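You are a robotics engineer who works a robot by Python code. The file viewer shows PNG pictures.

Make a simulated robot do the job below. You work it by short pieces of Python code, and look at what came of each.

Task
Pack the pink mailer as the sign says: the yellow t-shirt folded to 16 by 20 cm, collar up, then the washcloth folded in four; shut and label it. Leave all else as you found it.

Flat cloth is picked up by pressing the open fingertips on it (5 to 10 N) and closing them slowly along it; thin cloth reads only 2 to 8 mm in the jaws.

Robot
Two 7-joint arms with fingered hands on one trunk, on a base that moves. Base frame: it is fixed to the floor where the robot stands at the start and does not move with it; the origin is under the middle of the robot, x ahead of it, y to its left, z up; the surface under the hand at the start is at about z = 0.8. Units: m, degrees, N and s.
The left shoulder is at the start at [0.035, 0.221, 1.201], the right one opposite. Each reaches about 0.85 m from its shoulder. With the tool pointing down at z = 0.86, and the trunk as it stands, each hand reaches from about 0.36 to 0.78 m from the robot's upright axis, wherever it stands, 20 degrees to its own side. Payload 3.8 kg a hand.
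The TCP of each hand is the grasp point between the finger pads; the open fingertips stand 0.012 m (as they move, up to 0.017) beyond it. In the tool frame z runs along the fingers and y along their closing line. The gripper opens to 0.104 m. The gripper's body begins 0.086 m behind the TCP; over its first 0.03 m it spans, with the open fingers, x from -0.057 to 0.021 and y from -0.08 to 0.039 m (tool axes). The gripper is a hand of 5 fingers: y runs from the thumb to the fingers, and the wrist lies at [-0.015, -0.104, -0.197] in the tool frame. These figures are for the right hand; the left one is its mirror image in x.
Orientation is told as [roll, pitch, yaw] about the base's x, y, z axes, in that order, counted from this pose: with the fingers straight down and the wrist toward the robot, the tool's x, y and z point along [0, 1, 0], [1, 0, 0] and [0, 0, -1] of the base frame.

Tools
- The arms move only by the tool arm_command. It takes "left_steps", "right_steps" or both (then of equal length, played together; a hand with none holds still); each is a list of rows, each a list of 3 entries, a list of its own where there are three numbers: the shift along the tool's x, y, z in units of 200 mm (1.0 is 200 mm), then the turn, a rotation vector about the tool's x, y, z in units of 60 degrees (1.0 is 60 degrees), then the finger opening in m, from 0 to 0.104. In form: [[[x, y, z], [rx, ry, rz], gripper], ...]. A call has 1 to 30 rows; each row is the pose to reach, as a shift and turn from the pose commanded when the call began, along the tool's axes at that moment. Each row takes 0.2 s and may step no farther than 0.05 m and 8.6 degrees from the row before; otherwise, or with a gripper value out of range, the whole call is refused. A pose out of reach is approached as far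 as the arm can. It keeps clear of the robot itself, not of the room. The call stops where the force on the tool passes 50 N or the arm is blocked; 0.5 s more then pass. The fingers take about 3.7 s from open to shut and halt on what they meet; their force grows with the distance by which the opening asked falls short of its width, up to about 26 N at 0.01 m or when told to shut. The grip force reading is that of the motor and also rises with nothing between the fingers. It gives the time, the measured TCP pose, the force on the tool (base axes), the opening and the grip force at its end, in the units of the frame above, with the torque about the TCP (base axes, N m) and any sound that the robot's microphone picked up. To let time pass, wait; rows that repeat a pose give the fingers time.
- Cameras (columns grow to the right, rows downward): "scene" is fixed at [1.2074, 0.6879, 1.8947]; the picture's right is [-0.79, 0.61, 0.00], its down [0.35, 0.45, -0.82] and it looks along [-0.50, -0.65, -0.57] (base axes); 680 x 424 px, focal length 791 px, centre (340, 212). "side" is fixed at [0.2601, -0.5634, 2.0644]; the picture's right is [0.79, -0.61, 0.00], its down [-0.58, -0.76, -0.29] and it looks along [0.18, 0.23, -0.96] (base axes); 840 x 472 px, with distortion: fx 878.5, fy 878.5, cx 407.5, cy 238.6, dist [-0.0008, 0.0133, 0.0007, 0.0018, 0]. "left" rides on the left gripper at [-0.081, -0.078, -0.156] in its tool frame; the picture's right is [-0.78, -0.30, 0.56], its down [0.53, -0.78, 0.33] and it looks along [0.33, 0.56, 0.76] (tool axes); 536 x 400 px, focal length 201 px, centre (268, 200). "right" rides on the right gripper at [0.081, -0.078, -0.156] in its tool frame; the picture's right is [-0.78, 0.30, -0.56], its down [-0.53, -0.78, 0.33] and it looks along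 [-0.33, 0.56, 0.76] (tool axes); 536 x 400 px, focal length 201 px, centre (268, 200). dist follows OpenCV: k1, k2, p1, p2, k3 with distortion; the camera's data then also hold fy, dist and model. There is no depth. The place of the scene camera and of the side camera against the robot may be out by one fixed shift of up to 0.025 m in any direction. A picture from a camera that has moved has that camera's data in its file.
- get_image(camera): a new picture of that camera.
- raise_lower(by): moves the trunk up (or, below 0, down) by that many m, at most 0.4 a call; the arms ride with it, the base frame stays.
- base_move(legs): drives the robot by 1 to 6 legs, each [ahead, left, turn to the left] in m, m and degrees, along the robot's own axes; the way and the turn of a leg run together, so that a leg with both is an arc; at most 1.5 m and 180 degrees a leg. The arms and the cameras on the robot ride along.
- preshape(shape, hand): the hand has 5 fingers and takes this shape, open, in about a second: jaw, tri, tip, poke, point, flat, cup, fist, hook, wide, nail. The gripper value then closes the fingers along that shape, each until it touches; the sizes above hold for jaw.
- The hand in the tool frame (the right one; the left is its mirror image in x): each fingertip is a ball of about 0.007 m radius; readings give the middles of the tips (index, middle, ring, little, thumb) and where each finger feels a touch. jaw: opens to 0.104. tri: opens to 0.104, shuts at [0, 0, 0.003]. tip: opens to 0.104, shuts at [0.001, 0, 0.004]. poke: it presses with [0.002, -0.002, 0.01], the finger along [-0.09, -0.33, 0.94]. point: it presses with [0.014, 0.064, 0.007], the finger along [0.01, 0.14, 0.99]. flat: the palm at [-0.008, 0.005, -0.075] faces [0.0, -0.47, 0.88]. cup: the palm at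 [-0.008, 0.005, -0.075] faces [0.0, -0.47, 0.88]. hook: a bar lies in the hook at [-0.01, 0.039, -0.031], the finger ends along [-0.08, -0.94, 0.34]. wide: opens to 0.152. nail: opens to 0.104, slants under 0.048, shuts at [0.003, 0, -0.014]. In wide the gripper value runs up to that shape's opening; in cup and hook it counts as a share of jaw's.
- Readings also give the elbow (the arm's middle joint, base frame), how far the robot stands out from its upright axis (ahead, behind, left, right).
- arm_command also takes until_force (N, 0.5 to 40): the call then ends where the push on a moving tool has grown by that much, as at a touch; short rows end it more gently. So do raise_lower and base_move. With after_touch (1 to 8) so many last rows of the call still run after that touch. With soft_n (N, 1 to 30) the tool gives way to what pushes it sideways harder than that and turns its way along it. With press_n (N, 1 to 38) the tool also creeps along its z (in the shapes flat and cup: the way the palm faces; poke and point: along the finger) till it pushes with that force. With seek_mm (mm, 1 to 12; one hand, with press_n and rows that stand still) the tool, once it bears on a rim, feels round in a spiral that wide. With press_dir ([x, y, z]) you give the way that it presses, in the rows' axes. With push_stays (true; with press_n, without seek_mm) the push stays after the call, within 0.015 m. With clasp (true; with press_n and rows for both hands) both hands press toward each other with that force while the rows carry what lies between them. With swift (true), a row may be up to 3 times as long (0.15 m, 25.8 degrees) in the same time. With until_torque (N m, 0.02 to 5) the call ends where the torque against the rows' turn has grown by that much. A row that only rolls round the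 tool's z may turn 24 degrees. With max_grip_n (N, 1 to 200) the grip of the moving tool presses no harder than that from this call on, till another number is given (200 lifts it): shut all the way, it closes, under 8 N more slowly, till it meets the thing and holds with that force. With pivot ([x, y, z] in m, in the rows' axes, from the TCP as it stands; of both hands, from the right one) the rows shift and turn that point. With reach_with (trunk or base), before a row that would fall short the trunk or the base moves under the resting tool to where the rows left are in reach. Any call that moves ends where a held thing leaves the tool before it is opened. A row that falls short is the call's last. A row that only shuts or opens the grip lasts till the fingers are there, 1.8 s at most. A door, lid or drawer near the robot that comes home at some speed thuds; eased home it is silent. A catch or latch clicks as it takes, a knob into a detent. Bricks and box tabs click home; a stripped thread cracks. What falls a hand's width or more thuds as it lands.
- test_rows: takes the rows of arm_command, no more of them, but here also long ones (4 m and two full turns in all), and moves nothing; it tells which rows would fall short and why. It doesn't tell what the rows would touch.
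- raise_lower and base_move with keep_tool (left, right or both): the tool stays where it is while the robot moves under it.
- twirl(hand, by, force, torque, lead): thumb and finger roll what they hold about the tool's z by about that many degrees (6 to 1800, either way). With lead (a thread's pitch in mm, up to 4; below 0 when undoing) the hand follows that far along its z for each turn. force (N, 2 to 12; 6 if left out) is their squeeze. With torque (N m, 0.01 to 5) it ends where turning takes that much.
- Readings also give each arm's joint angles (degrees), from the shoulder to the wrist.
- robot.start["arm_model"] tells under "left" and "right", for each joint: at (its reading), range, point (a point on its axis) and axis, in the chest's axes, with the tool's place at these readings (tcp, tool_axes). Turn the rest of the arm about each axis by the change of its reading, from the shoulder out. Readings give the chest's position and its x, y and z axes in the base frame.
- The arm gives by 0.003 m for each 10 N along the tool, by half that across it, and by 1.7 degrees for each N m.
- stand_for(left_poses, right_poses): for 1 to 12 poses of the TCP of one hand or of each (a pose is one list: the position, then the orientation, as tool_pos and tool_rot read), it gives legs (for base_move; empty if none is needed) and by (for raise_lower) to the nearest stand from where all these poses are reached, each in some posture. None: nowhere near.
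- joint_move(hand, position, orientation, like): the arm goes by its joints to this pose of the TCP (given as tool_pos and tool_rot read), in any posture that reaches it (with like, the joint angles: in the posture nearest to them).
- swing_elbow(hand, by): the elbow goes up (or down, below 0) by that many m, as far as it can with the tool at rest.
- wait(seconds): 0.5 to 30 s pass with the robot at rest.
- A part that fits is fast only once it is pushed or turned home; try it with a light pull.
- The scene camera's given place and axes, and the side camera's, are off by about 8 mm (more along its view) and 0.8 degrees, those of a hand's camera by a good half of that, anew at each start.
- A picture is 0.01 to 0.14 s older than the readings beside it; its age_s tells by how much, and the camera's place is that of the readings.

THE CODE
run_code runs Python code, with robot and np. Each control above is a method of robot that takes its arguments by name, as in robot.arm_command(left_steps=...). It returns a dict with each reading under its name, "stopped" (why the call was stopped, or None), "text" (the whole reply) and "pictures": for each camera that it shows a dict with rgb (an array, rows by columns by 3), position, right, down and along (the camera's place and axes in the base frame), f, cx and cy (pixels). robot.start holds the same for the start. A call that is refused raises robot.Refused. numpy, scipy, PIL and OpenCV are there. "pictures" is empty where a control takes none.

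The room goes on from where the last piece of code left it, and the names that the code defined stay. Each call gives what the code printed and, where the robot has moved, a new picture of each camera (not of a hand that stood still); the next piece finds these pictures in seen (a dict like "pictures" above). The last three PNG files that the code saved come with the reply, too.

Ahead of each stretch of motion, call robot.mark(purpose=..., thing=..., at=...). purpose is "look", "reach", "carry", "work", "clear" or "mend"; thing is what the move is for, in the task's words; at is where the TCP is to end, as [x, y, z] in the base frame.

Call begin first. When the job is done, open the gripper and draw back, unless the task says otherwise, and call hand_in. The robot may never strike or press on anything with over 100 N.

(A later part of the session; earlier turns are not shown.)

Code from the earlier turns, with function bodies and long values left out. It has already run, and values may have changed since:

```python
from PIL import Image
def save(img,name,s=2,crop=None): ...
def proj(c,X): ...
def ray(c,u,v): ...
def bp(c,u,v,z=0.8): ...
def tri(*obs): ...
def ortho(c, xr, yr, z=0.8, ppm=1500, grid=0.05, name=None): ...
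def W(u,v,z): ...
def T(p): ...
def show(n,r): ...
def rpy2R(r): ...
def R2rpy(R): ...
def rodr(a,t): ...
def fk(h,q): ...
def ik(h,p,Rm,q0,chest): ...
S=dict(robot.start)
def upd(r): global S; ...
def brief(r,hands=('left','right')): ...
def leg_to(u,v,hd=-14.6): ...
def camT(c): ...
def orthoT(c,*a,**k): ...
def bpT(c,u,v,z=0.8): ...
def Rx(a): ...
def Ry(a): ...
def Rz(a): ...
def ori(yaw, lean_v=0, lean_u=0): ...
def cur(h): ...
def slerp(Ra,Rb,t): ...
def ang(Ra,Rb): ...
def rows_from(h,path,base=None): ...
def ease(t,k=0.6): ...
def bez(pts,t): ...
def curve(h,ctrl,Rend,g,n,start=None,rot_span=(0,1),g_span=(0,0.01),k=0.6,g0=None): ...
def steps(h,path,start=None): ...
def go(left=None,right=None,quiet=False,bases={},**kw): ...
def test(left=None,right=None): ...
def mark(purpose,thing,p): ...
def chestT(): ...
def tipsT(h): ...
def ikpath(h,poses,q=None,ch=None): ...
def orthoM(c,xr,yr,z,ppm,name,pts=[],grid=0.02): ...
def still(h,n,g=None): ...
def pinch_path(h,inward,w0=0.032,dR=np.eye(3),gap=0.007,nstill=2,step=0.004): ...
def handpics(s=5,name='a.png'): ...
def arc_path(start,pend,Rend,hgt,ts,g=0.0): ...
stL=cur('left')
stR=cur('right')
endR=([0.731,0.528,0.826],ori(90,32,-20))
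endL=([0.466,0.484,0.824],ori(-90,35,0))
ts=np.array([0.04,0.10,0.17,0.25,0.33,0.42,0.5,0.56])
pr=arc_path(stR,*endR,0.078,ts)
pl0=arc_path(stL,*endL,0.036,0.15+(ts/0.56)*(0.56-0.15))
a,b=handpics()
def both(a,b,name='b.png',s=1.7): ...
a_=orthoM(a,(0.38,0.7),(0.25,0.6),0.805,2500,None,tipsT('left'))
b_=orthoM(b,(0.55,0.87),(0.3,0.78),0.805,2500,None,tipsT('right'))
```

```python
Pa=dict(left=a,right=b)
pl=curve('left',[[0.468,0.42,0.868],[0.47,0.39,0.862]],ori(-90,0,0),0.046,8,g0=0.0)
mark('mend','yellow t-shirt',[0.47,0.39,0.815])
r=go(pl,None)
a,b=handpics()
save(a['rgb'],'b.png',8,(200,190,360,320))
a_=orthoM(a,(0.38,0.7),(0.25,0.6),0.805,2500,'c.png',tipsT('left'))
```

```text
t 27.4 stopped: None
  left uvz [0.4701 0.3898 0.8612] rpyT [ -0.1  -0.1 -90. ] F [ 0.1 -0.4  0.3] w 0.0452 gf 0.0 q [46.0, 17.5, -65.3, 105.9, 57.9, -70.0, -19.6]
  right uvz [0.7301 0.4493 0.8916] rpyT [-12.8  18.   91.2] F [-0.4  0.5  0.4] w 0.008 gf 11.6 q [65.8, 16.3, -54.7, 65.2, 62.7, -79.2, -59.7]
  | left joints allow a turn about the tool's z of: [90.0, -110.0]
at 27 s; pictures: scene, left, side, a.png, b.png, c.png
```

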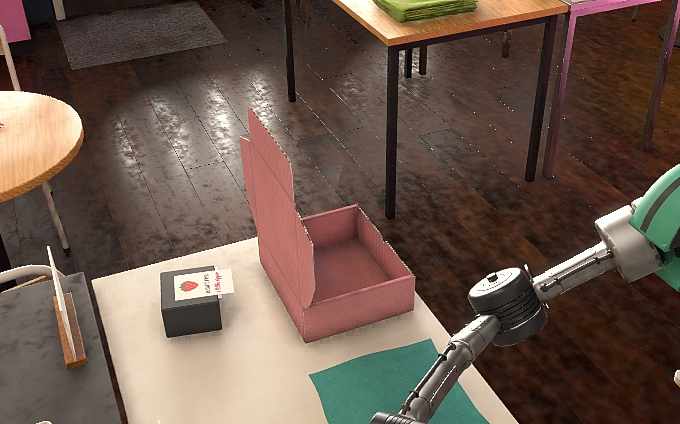

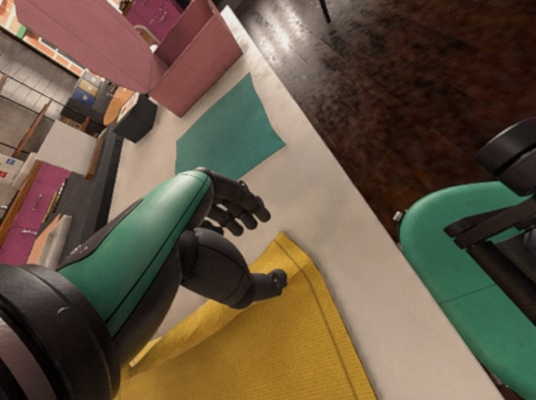

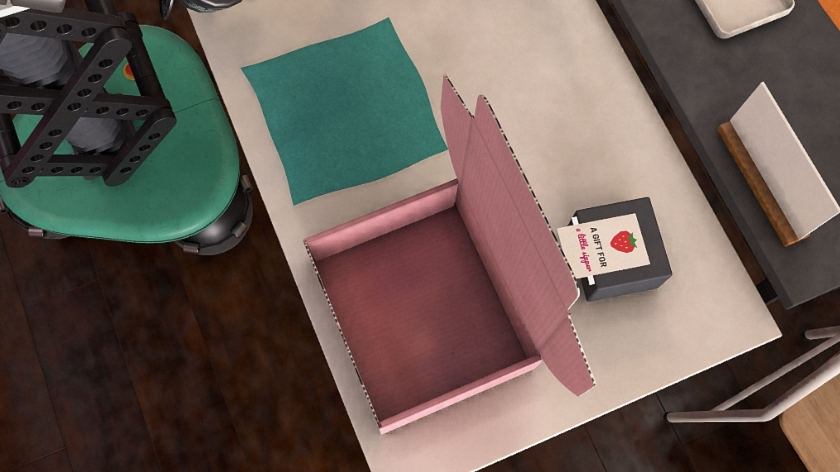

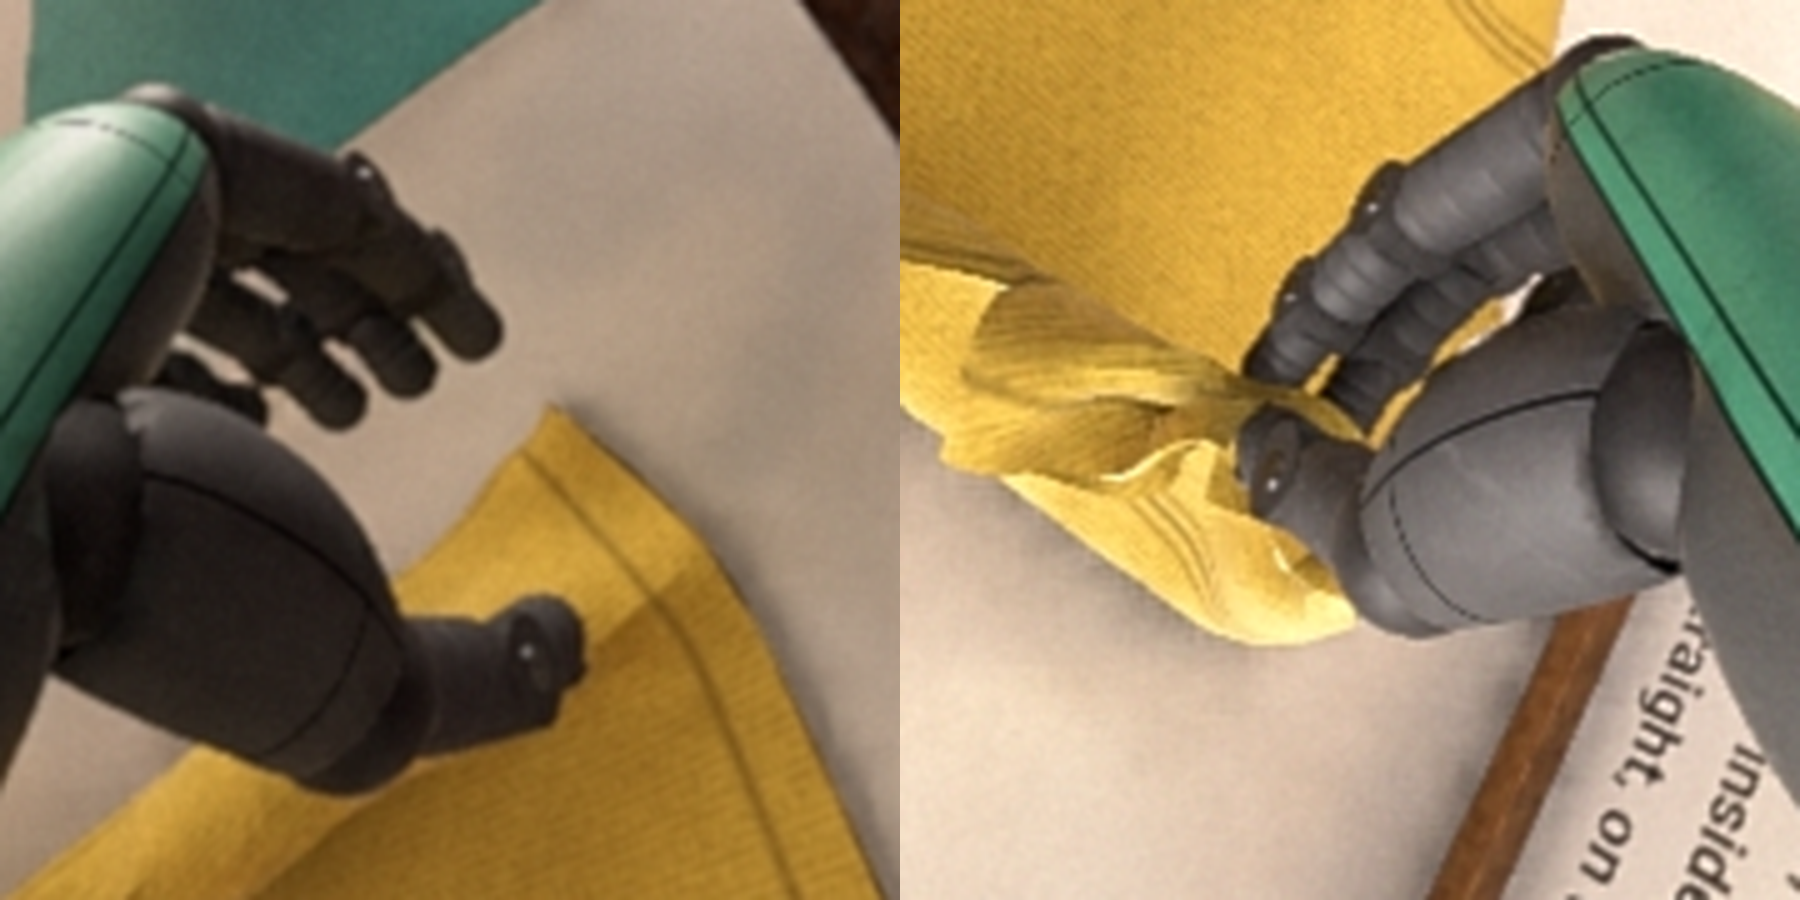

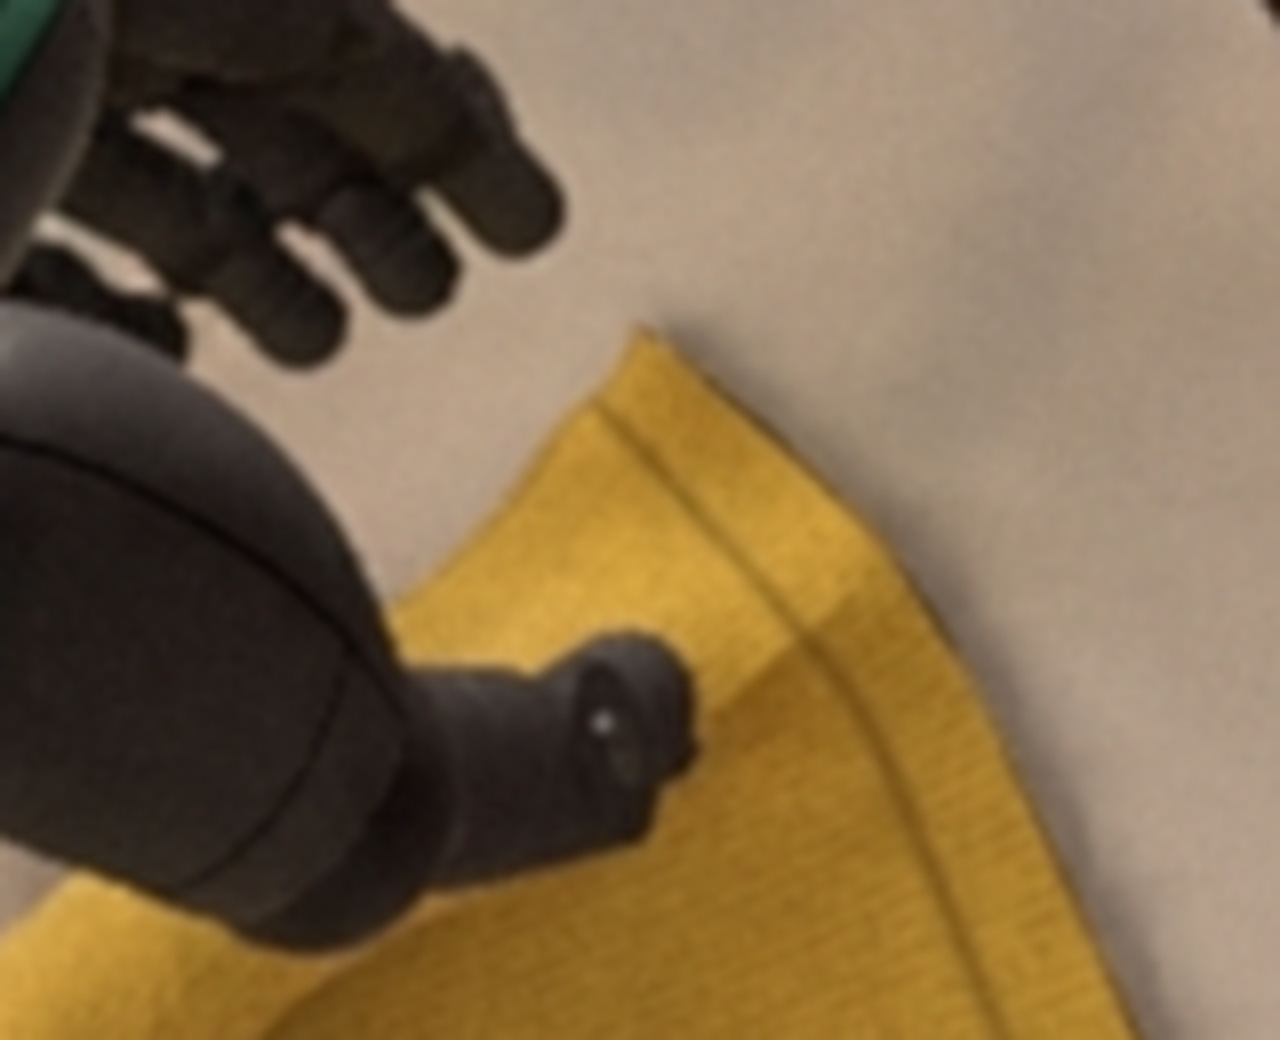

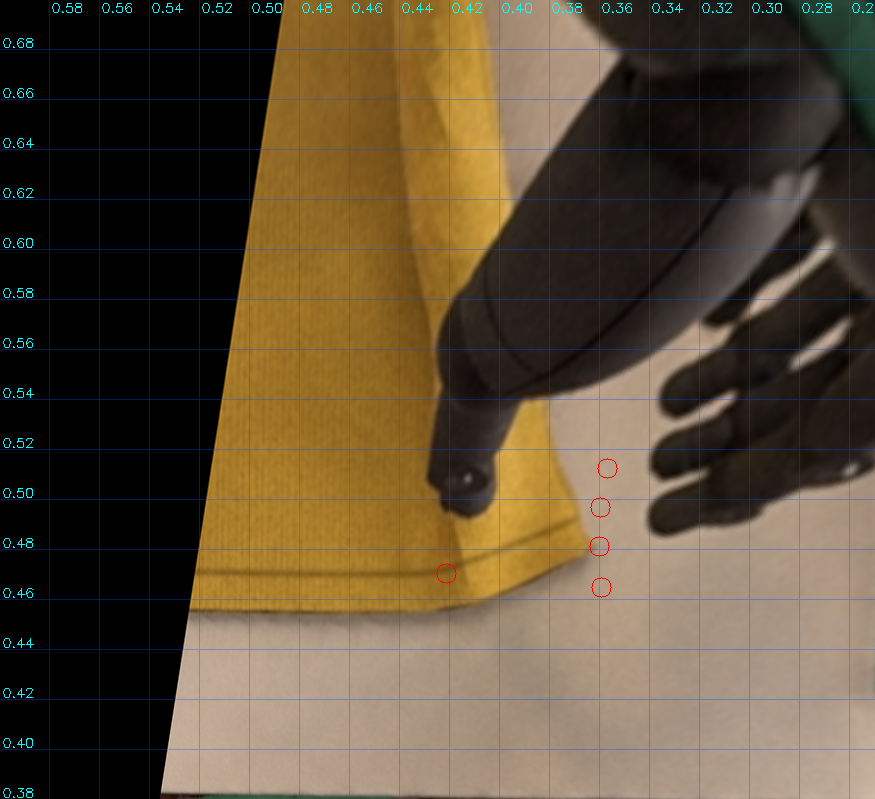

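```python
pl=curve('left',[[0.482,0.395,0.85],[0.482,0.395,0.823]],ori(-70,0,0),0.030,5)
mark('mend','yellow t-shirt',[0.482,0.395,0.815])
r=go(pl,None,max_grip_n=12)
r=go(still('left',5),None,press_n=7)
print(tipsT('left'),T(S['left_moment']))
a,b=handpics()
```

```text
t 28.9 stopped: None
  left uvz [0.4819 0.395  0.8237] rpyT [ -0.   -0.1 -70. ] F [ 0.2 -0.   0.3] w 0.0308 gf 0.1 q [39.0, 18.8, -66.0, 107.4, 39.4, -65.6, 0.1]
  right uvz [0.7301 0.4493 0.8916] rpyT [-12.8  18.   91.2] F [-0.5  0.5  0.3] w 0.008 gf 12.5 q [65.7, 16.3, -54.7, 65.2, 62.7, -79.2, -59.7]
  | left joints allow a turn about the tool's z of: [160.0, -90.0]
t 30.3 stopped: None
  left uvz [0.4821 0.3945 0.8162] rpyT [  0.1  -0.2 -70.1] F [-0.2  0.6  7.8] w 0.0293 gf 0.1 q [38.5, 18.7, -66.3, 106.5, 39.0, -64.4, -0.5]
  right uvz [0.7298 0.4495 0.8917] rpyT [-12.8  18.   91.2] F [-0.5  0.4  0.4] w 0.008 gf 12.1 q [65.7, 16.3, -54.7, 65.2, 62.7, -79.2, -59.8]
  | left joints allow a turn about the tool's z of: [180.0, -90.0]
[[0.4838 0.3724 0.8128]
 [0.5002 0.3783 0.8128]
 [0.515  0.3824 0.8159]
 [0.5309 0.3854 0.8277]
 [0.4744 0.4163 0.8135]] [ 0.1111  0.0496 -0.01  ]
at 30 s; pictures: scene, left, side, a.png
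```

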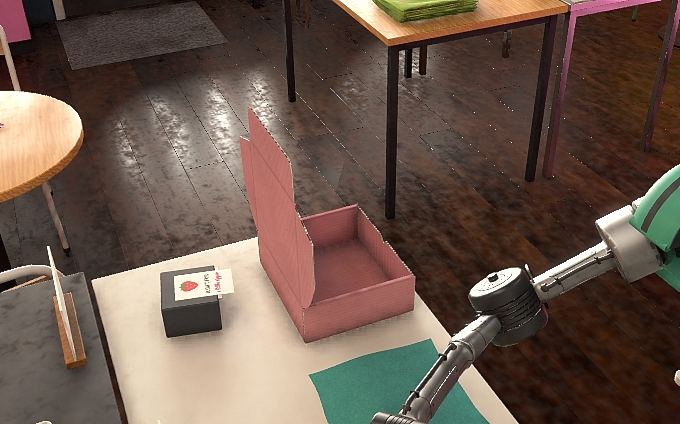

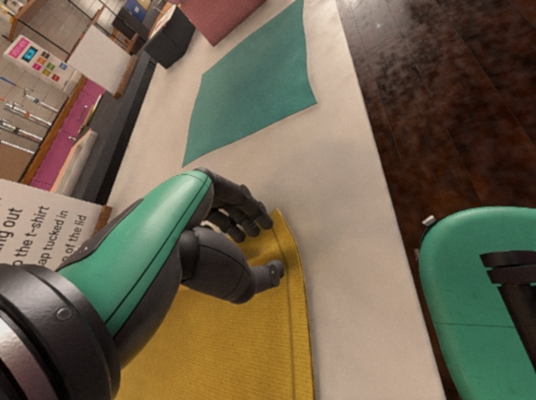

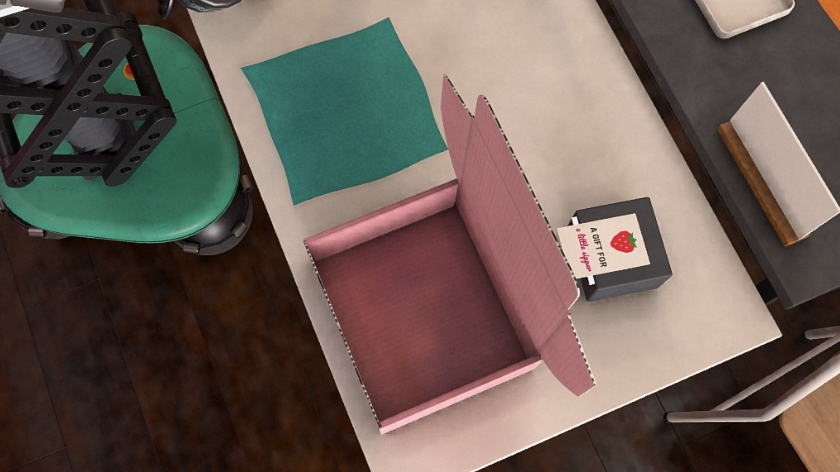

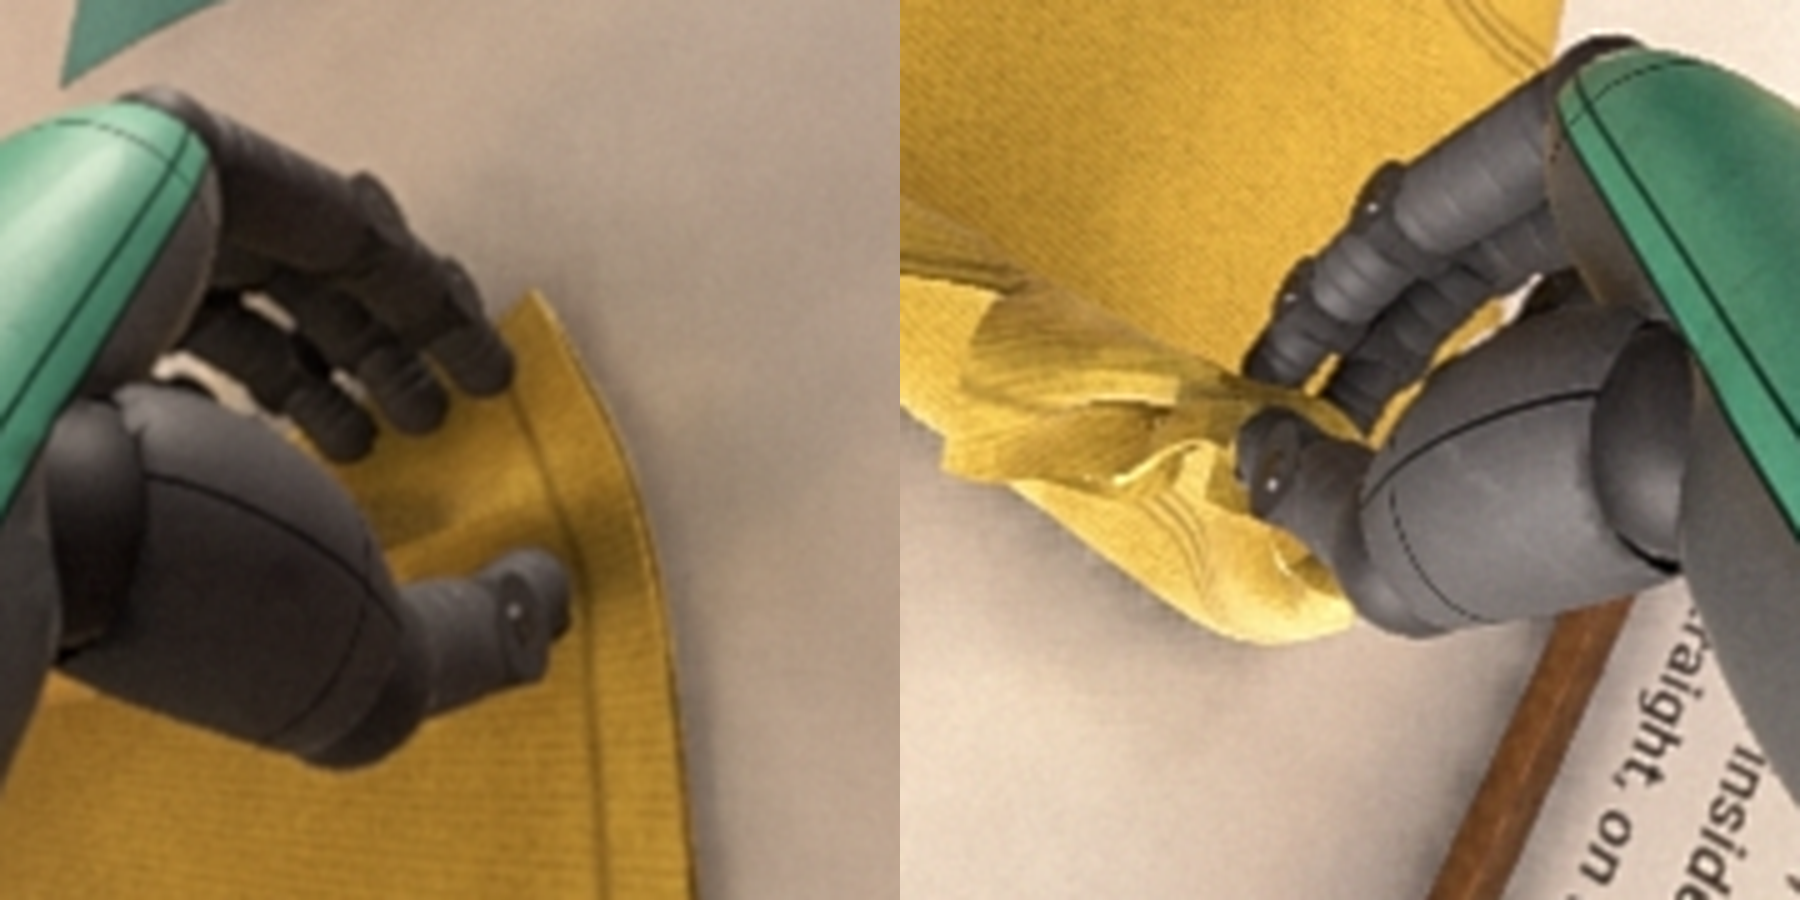

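```python
mark('mend','yellow t-shirt',[0.478,0.405,0.815])
r=go(pinch_path('left',[-0.3,0.8,0],w0=0.030,step=0.00375),None,press_n=7,max_grip_n=12)
print(S['left_fingertips'])
a,b=handpics()
```

```text
t 32.8 stopped: None
  left uvz [0.4782 0.4025 0.8153] rpyT [  0.   -0.3 -70.1] F [ 0.2 -1.4  7.9] w 0.008 gf 12.5 q [37.8, 20.5, -66.1, 108.2, 39.2, -64.2, -0.5]
  right uvz [0.7297 0.4492 0.8919] rpyT [-12.9  18.   91.2] F [-0.4  0.5  0.3] w 0.008 gf 12.3 q [65.7, 16.3, -54.7, 65.2, 62.7, -79.2, -59.7]
  | left joints allow a turn about the tool's z of: [180.0, -100.0]
[[-0.0052, 0.0087, 0.0045], [0.0114, 0.009, 0.0028], [0.028, 0.006, 0.001], [0.0435, 0.0068, -0.0121], [-0.0016, -0.0062, 0.0009]]
at 33 s; pictures: scene, left, side, a.png
```

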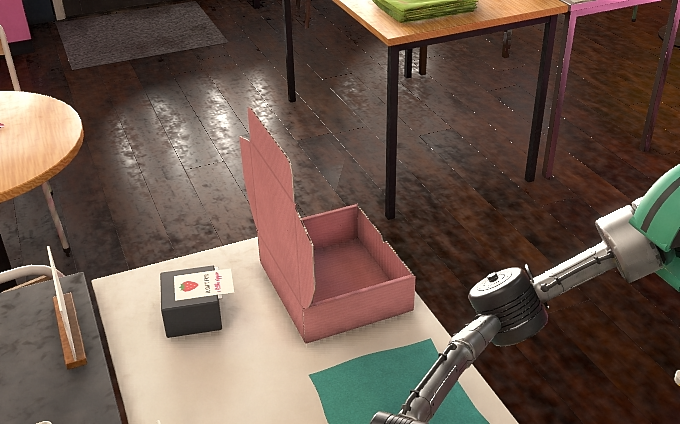

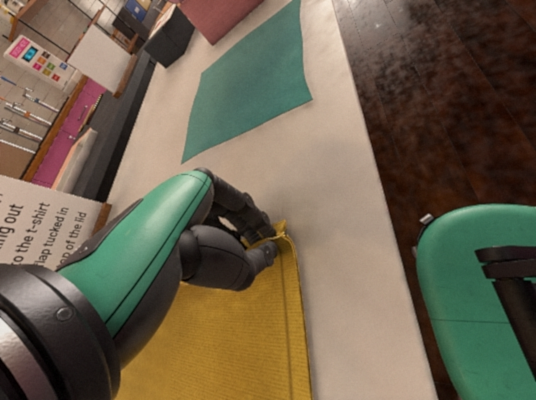

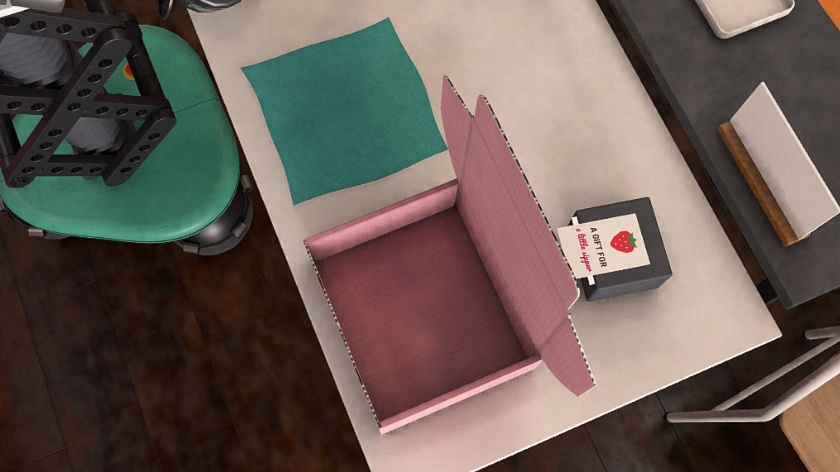

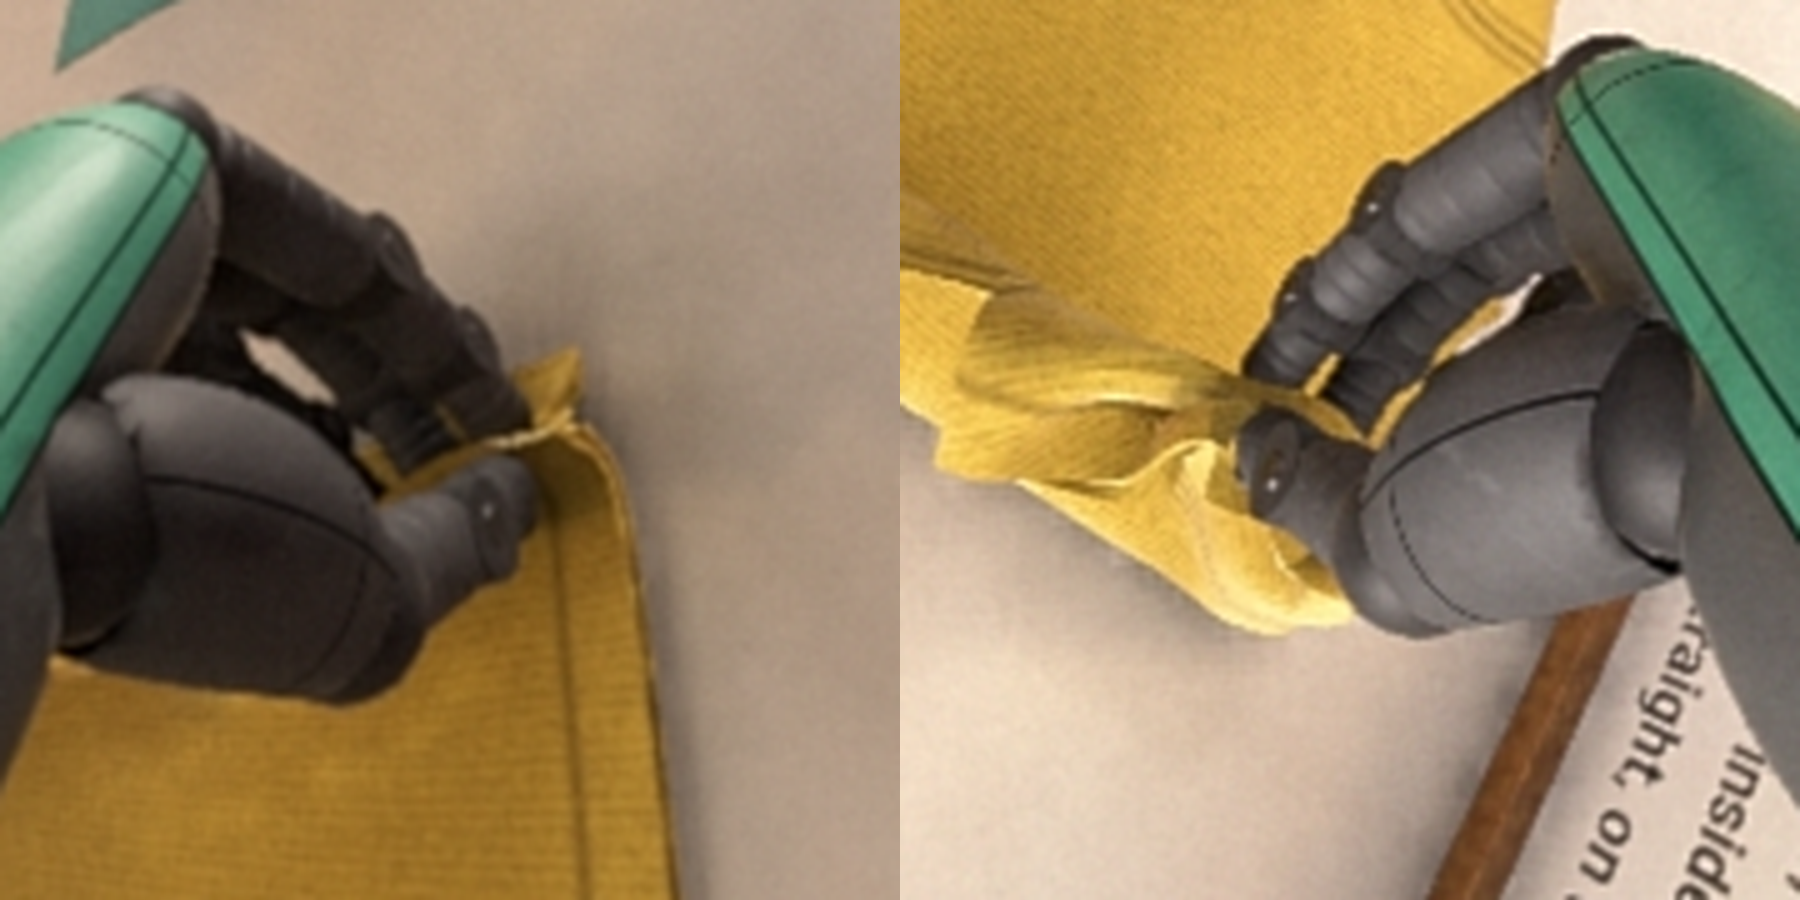

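```python
endL=([0.471,0.459,0.824],ori(-90,25,0))
ts=np.array([0.1,0.22,0.35,0.48,0.6,0.72,0.84,0.94,1.0])
pl=arc_path(cur('left'),*endL,0.026,ts)
endR=([0.731,0.525,0.826],ori(90,25,-18))
tr=0.56+(1-0.56)*np.array([0.03,0.1,0.2,0.33,0.47,0.62,0.78,0.92,1.0])
pr=[(p,slerp(cur('right')[1],endR[1],(t-0.56)/0.44),g) for (p,_,g),t in zip(arc_path(stR,*endR,0.078,tr),tr)]
print(steps('left',pl),steps('right',pr))
mark('work','yellow t-shirt',endR[0])
r=go(pl,pr)
a,b=handpics()
def two(a,b,xr,yr,z=0.807,ppm=1900,name='b.png',grid=0.02):
    A=orthoM(a,xr,yr,z,ppm,None,tipsT('left'),grid);B=orthoM(b,xr,yr,z,ppm,None,tipsT('right'),grid)
    Image.fromarray(np.hstack([A,B])).save(name)
two(a,b,(0.4,0.88),(0.33,0.78))
```

```text
(np.float64(0.012), np.float64(4.1)) (np.float64(0.0174), np.float64(1.4))
t 35.3 stopped: None
  left uvz [0.4709 0.4606 0.821 ] rpyT [  0.2 -24.7 -90. ] F [ 0.3 -0.3  1.8] w 0.0049 gf 12.0 q [29.8, 38.8, -57.5, 107.9, 89.5, -43.3, -58.1]
  right uvz [0.732  0.5252 0.8269] rpyT [-18.2  25.1  89.9] F [-0.2  0.8  0.4] w 0.008 gf 12.1 q [65.3, 2.0, -63.0, 51.4, 50.9, -69.7, -56.1]
  | left joints allow a turn about the tool's z of: [170.0, -110.0]
  | right joints allow a turn about the tool's z of: [130.0, -20.0]
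at 35 s; pictures: scene, right, left, side, a.png, b.png
```

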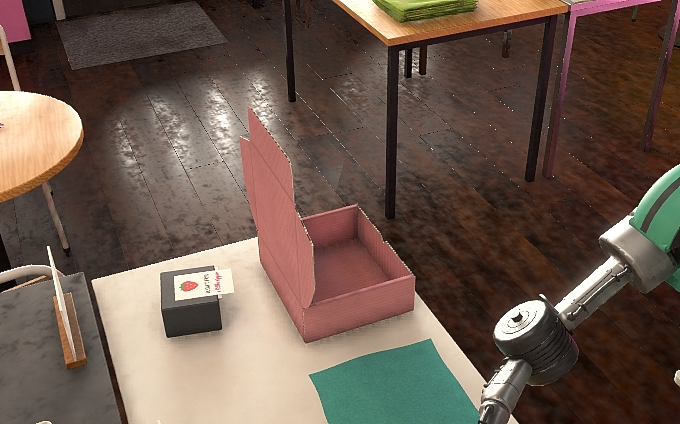

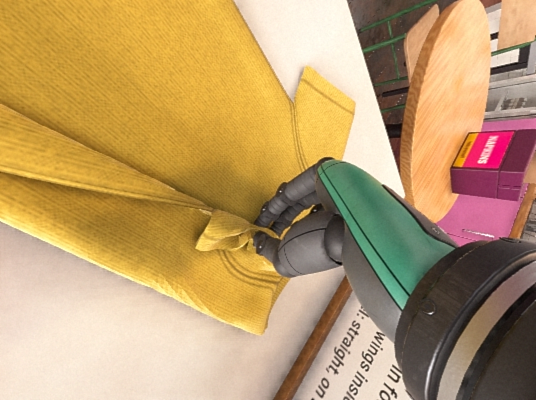

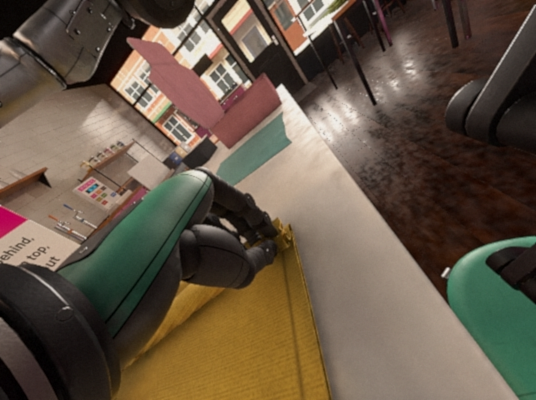

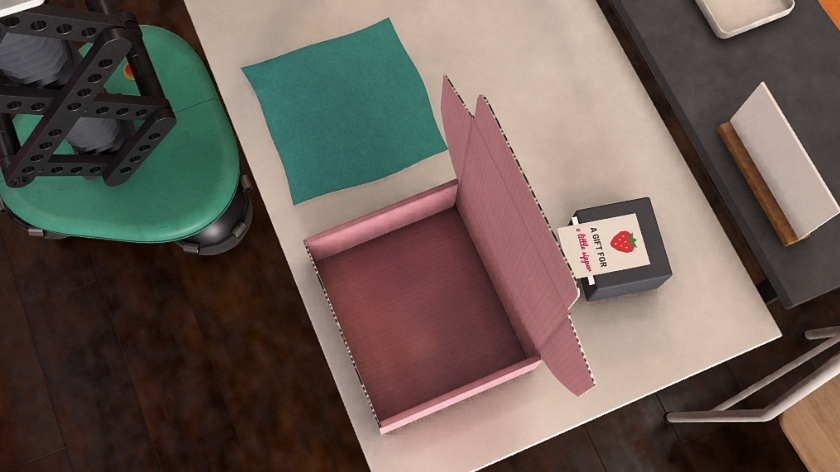

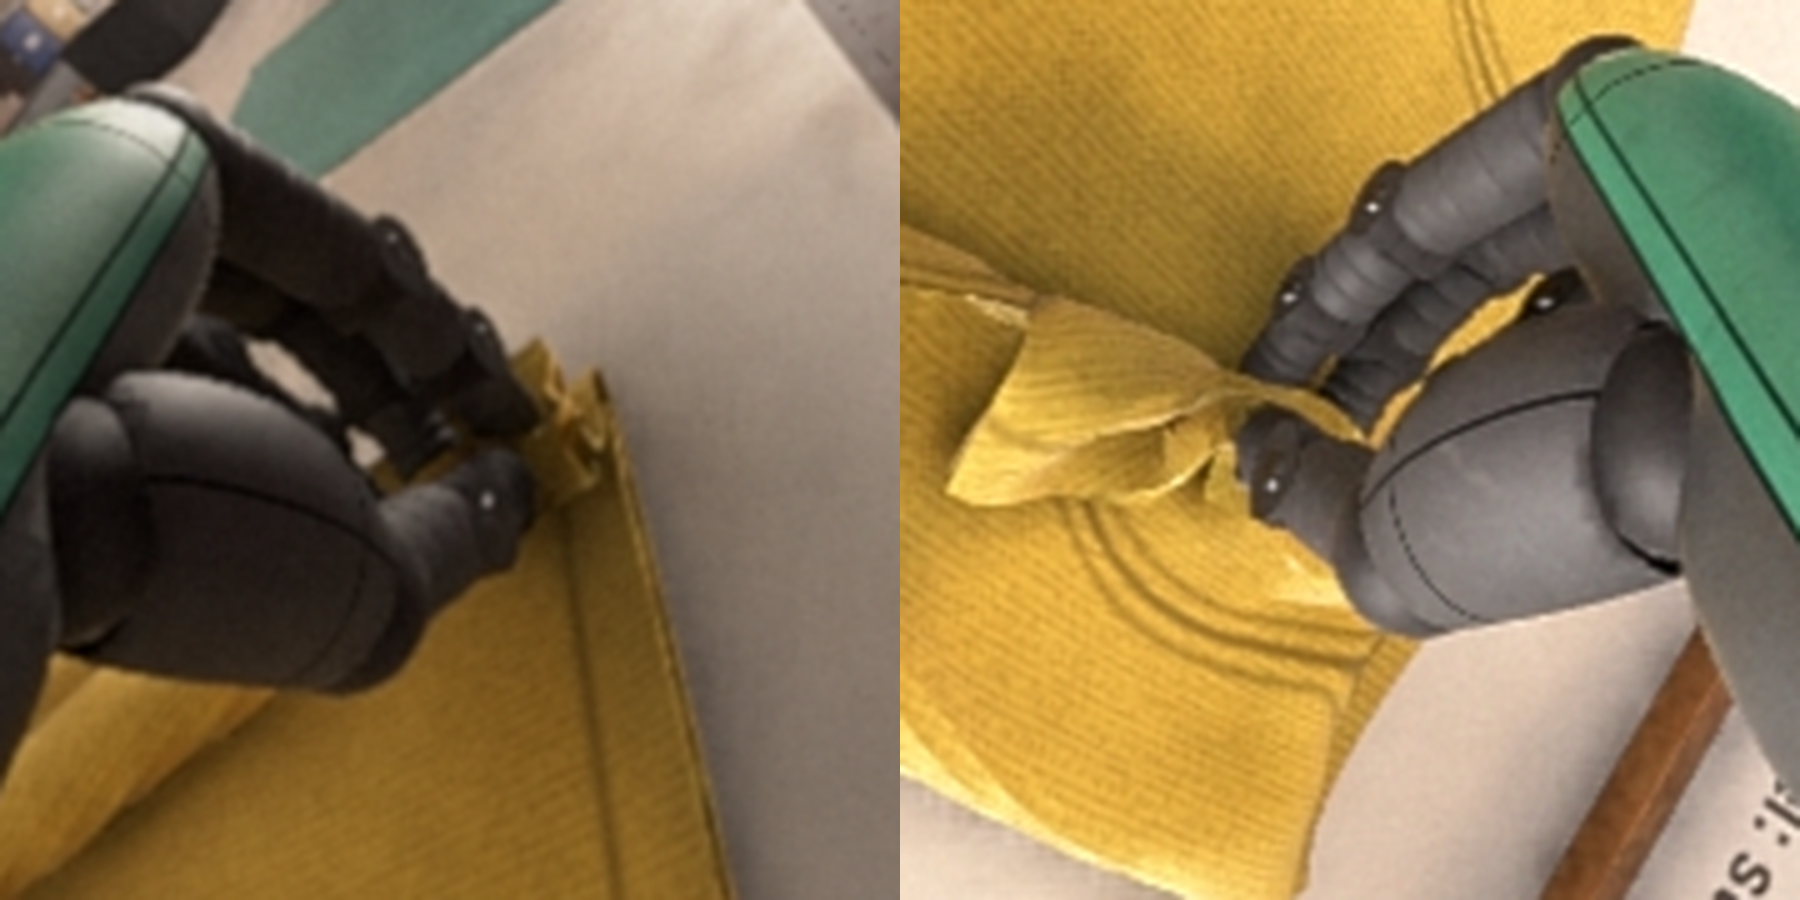

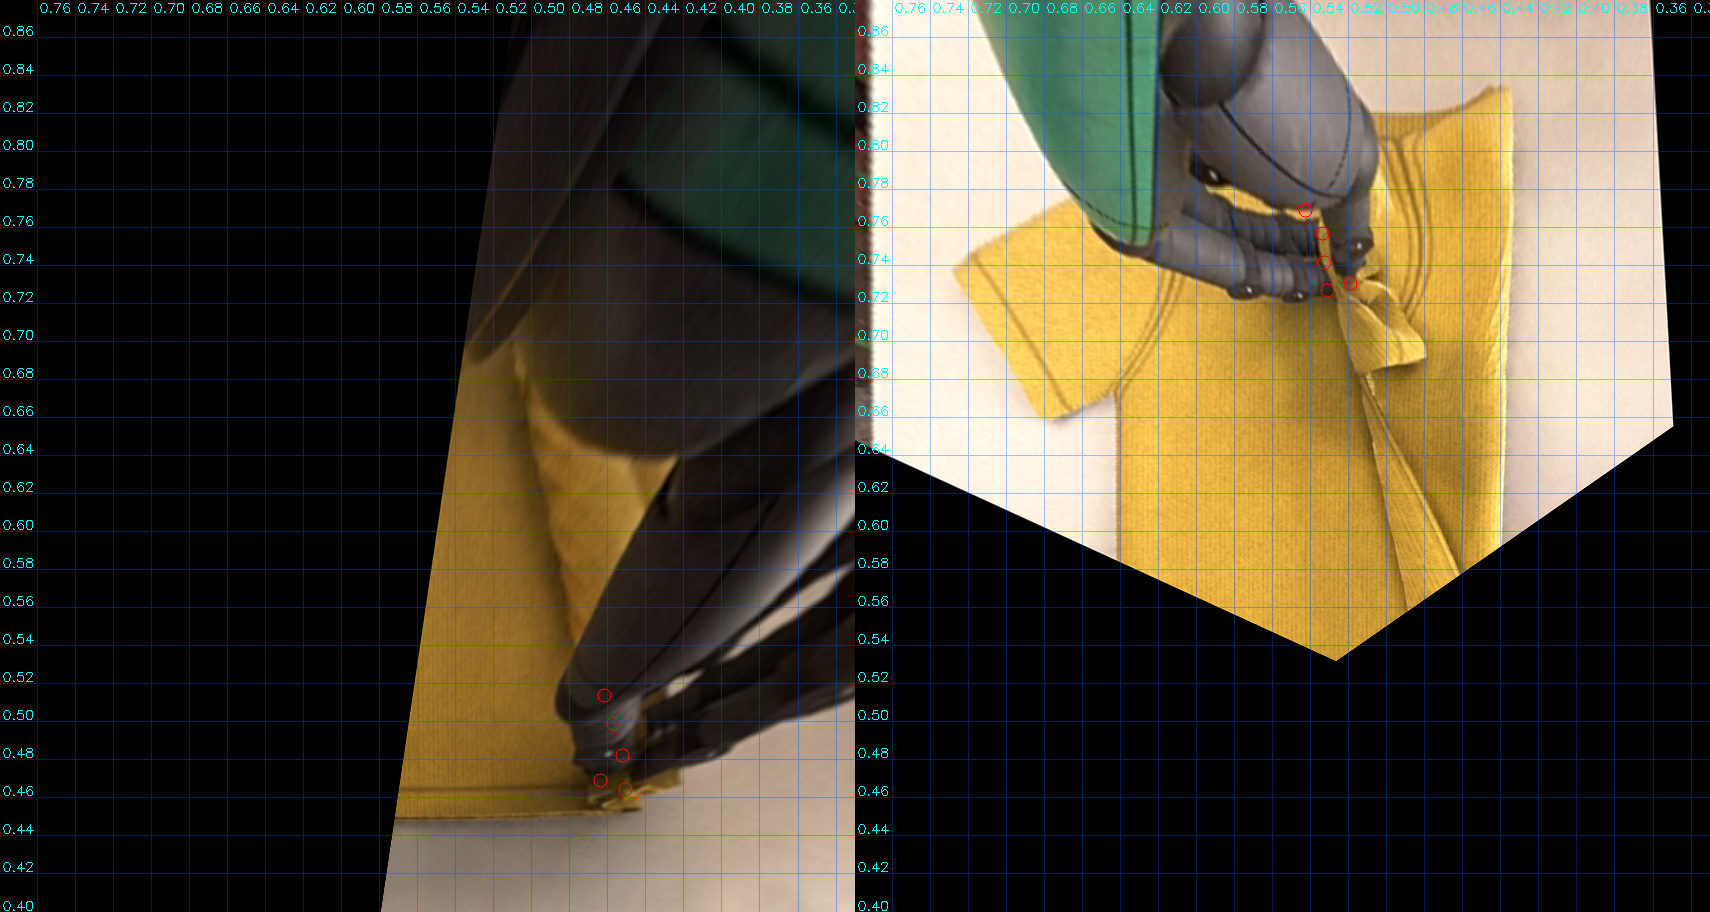

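```python
pl=[([0.471,0.456,0.823],ori(-90,25),0.0),([0.471,0.453,0.825],ori(-90,25),0.012)]
pr=[([0.732,0.518,0.827],ori(90,25,-18),0.0),([0.732,0.514,0.829],ori(90,25,-18),0.014)]
pl+=curve('left',[[0.471,0.453,0.835],[0.471,0.45,0.848]],ori(-90,8),0.03,5,start=(np.array(pl[-1][0]),pl[-1][1]),g0=0.012,g_span=(0,0.6))
pr+=curve('right',[[0.732,0.514,0.84],[0.725,0.505,0.856]],ori(90,8,-14),0.03,5,start=(np.array(pr[-1][0]),pr[-1][1]),g0=0.014,g_span=(0,0.6))
mark('clear','yellow t-shirt',pr[-1][0])
r=go(pl,pr)
a,b=handpics()
two(a,b,(0.4,0.88),(0.33,0.78))
```

```text
t 37.2 stopped: None
  left uvz [0.4713 0.4497 0.8468] rpyT [ -0.3  -8.  -89.9] F [ 0.2 -0.3  0.3] w 0.027 gf 0.2 q [42.9, 33.8, -64.7, 112.4, 69.3, -56.8, -29.5]
  right uvz [0.7246 0.5038 0.8555] rpyT [-14.    8.2  90.2] F [-0.3  0.4  0.3] w 0.0289 gf 0.1 q [60.6, 13.1, -53.7, 63.1, 64.8, -68.6, -60.6]
  | left joints allow a turn about the tool's z of: [170.0, -130.0]
  | right joints allow a turn about the tool's z of: [110.0, -30.0]
at 37 s; pictures: scene, right, left, side, a.png, b.png
```

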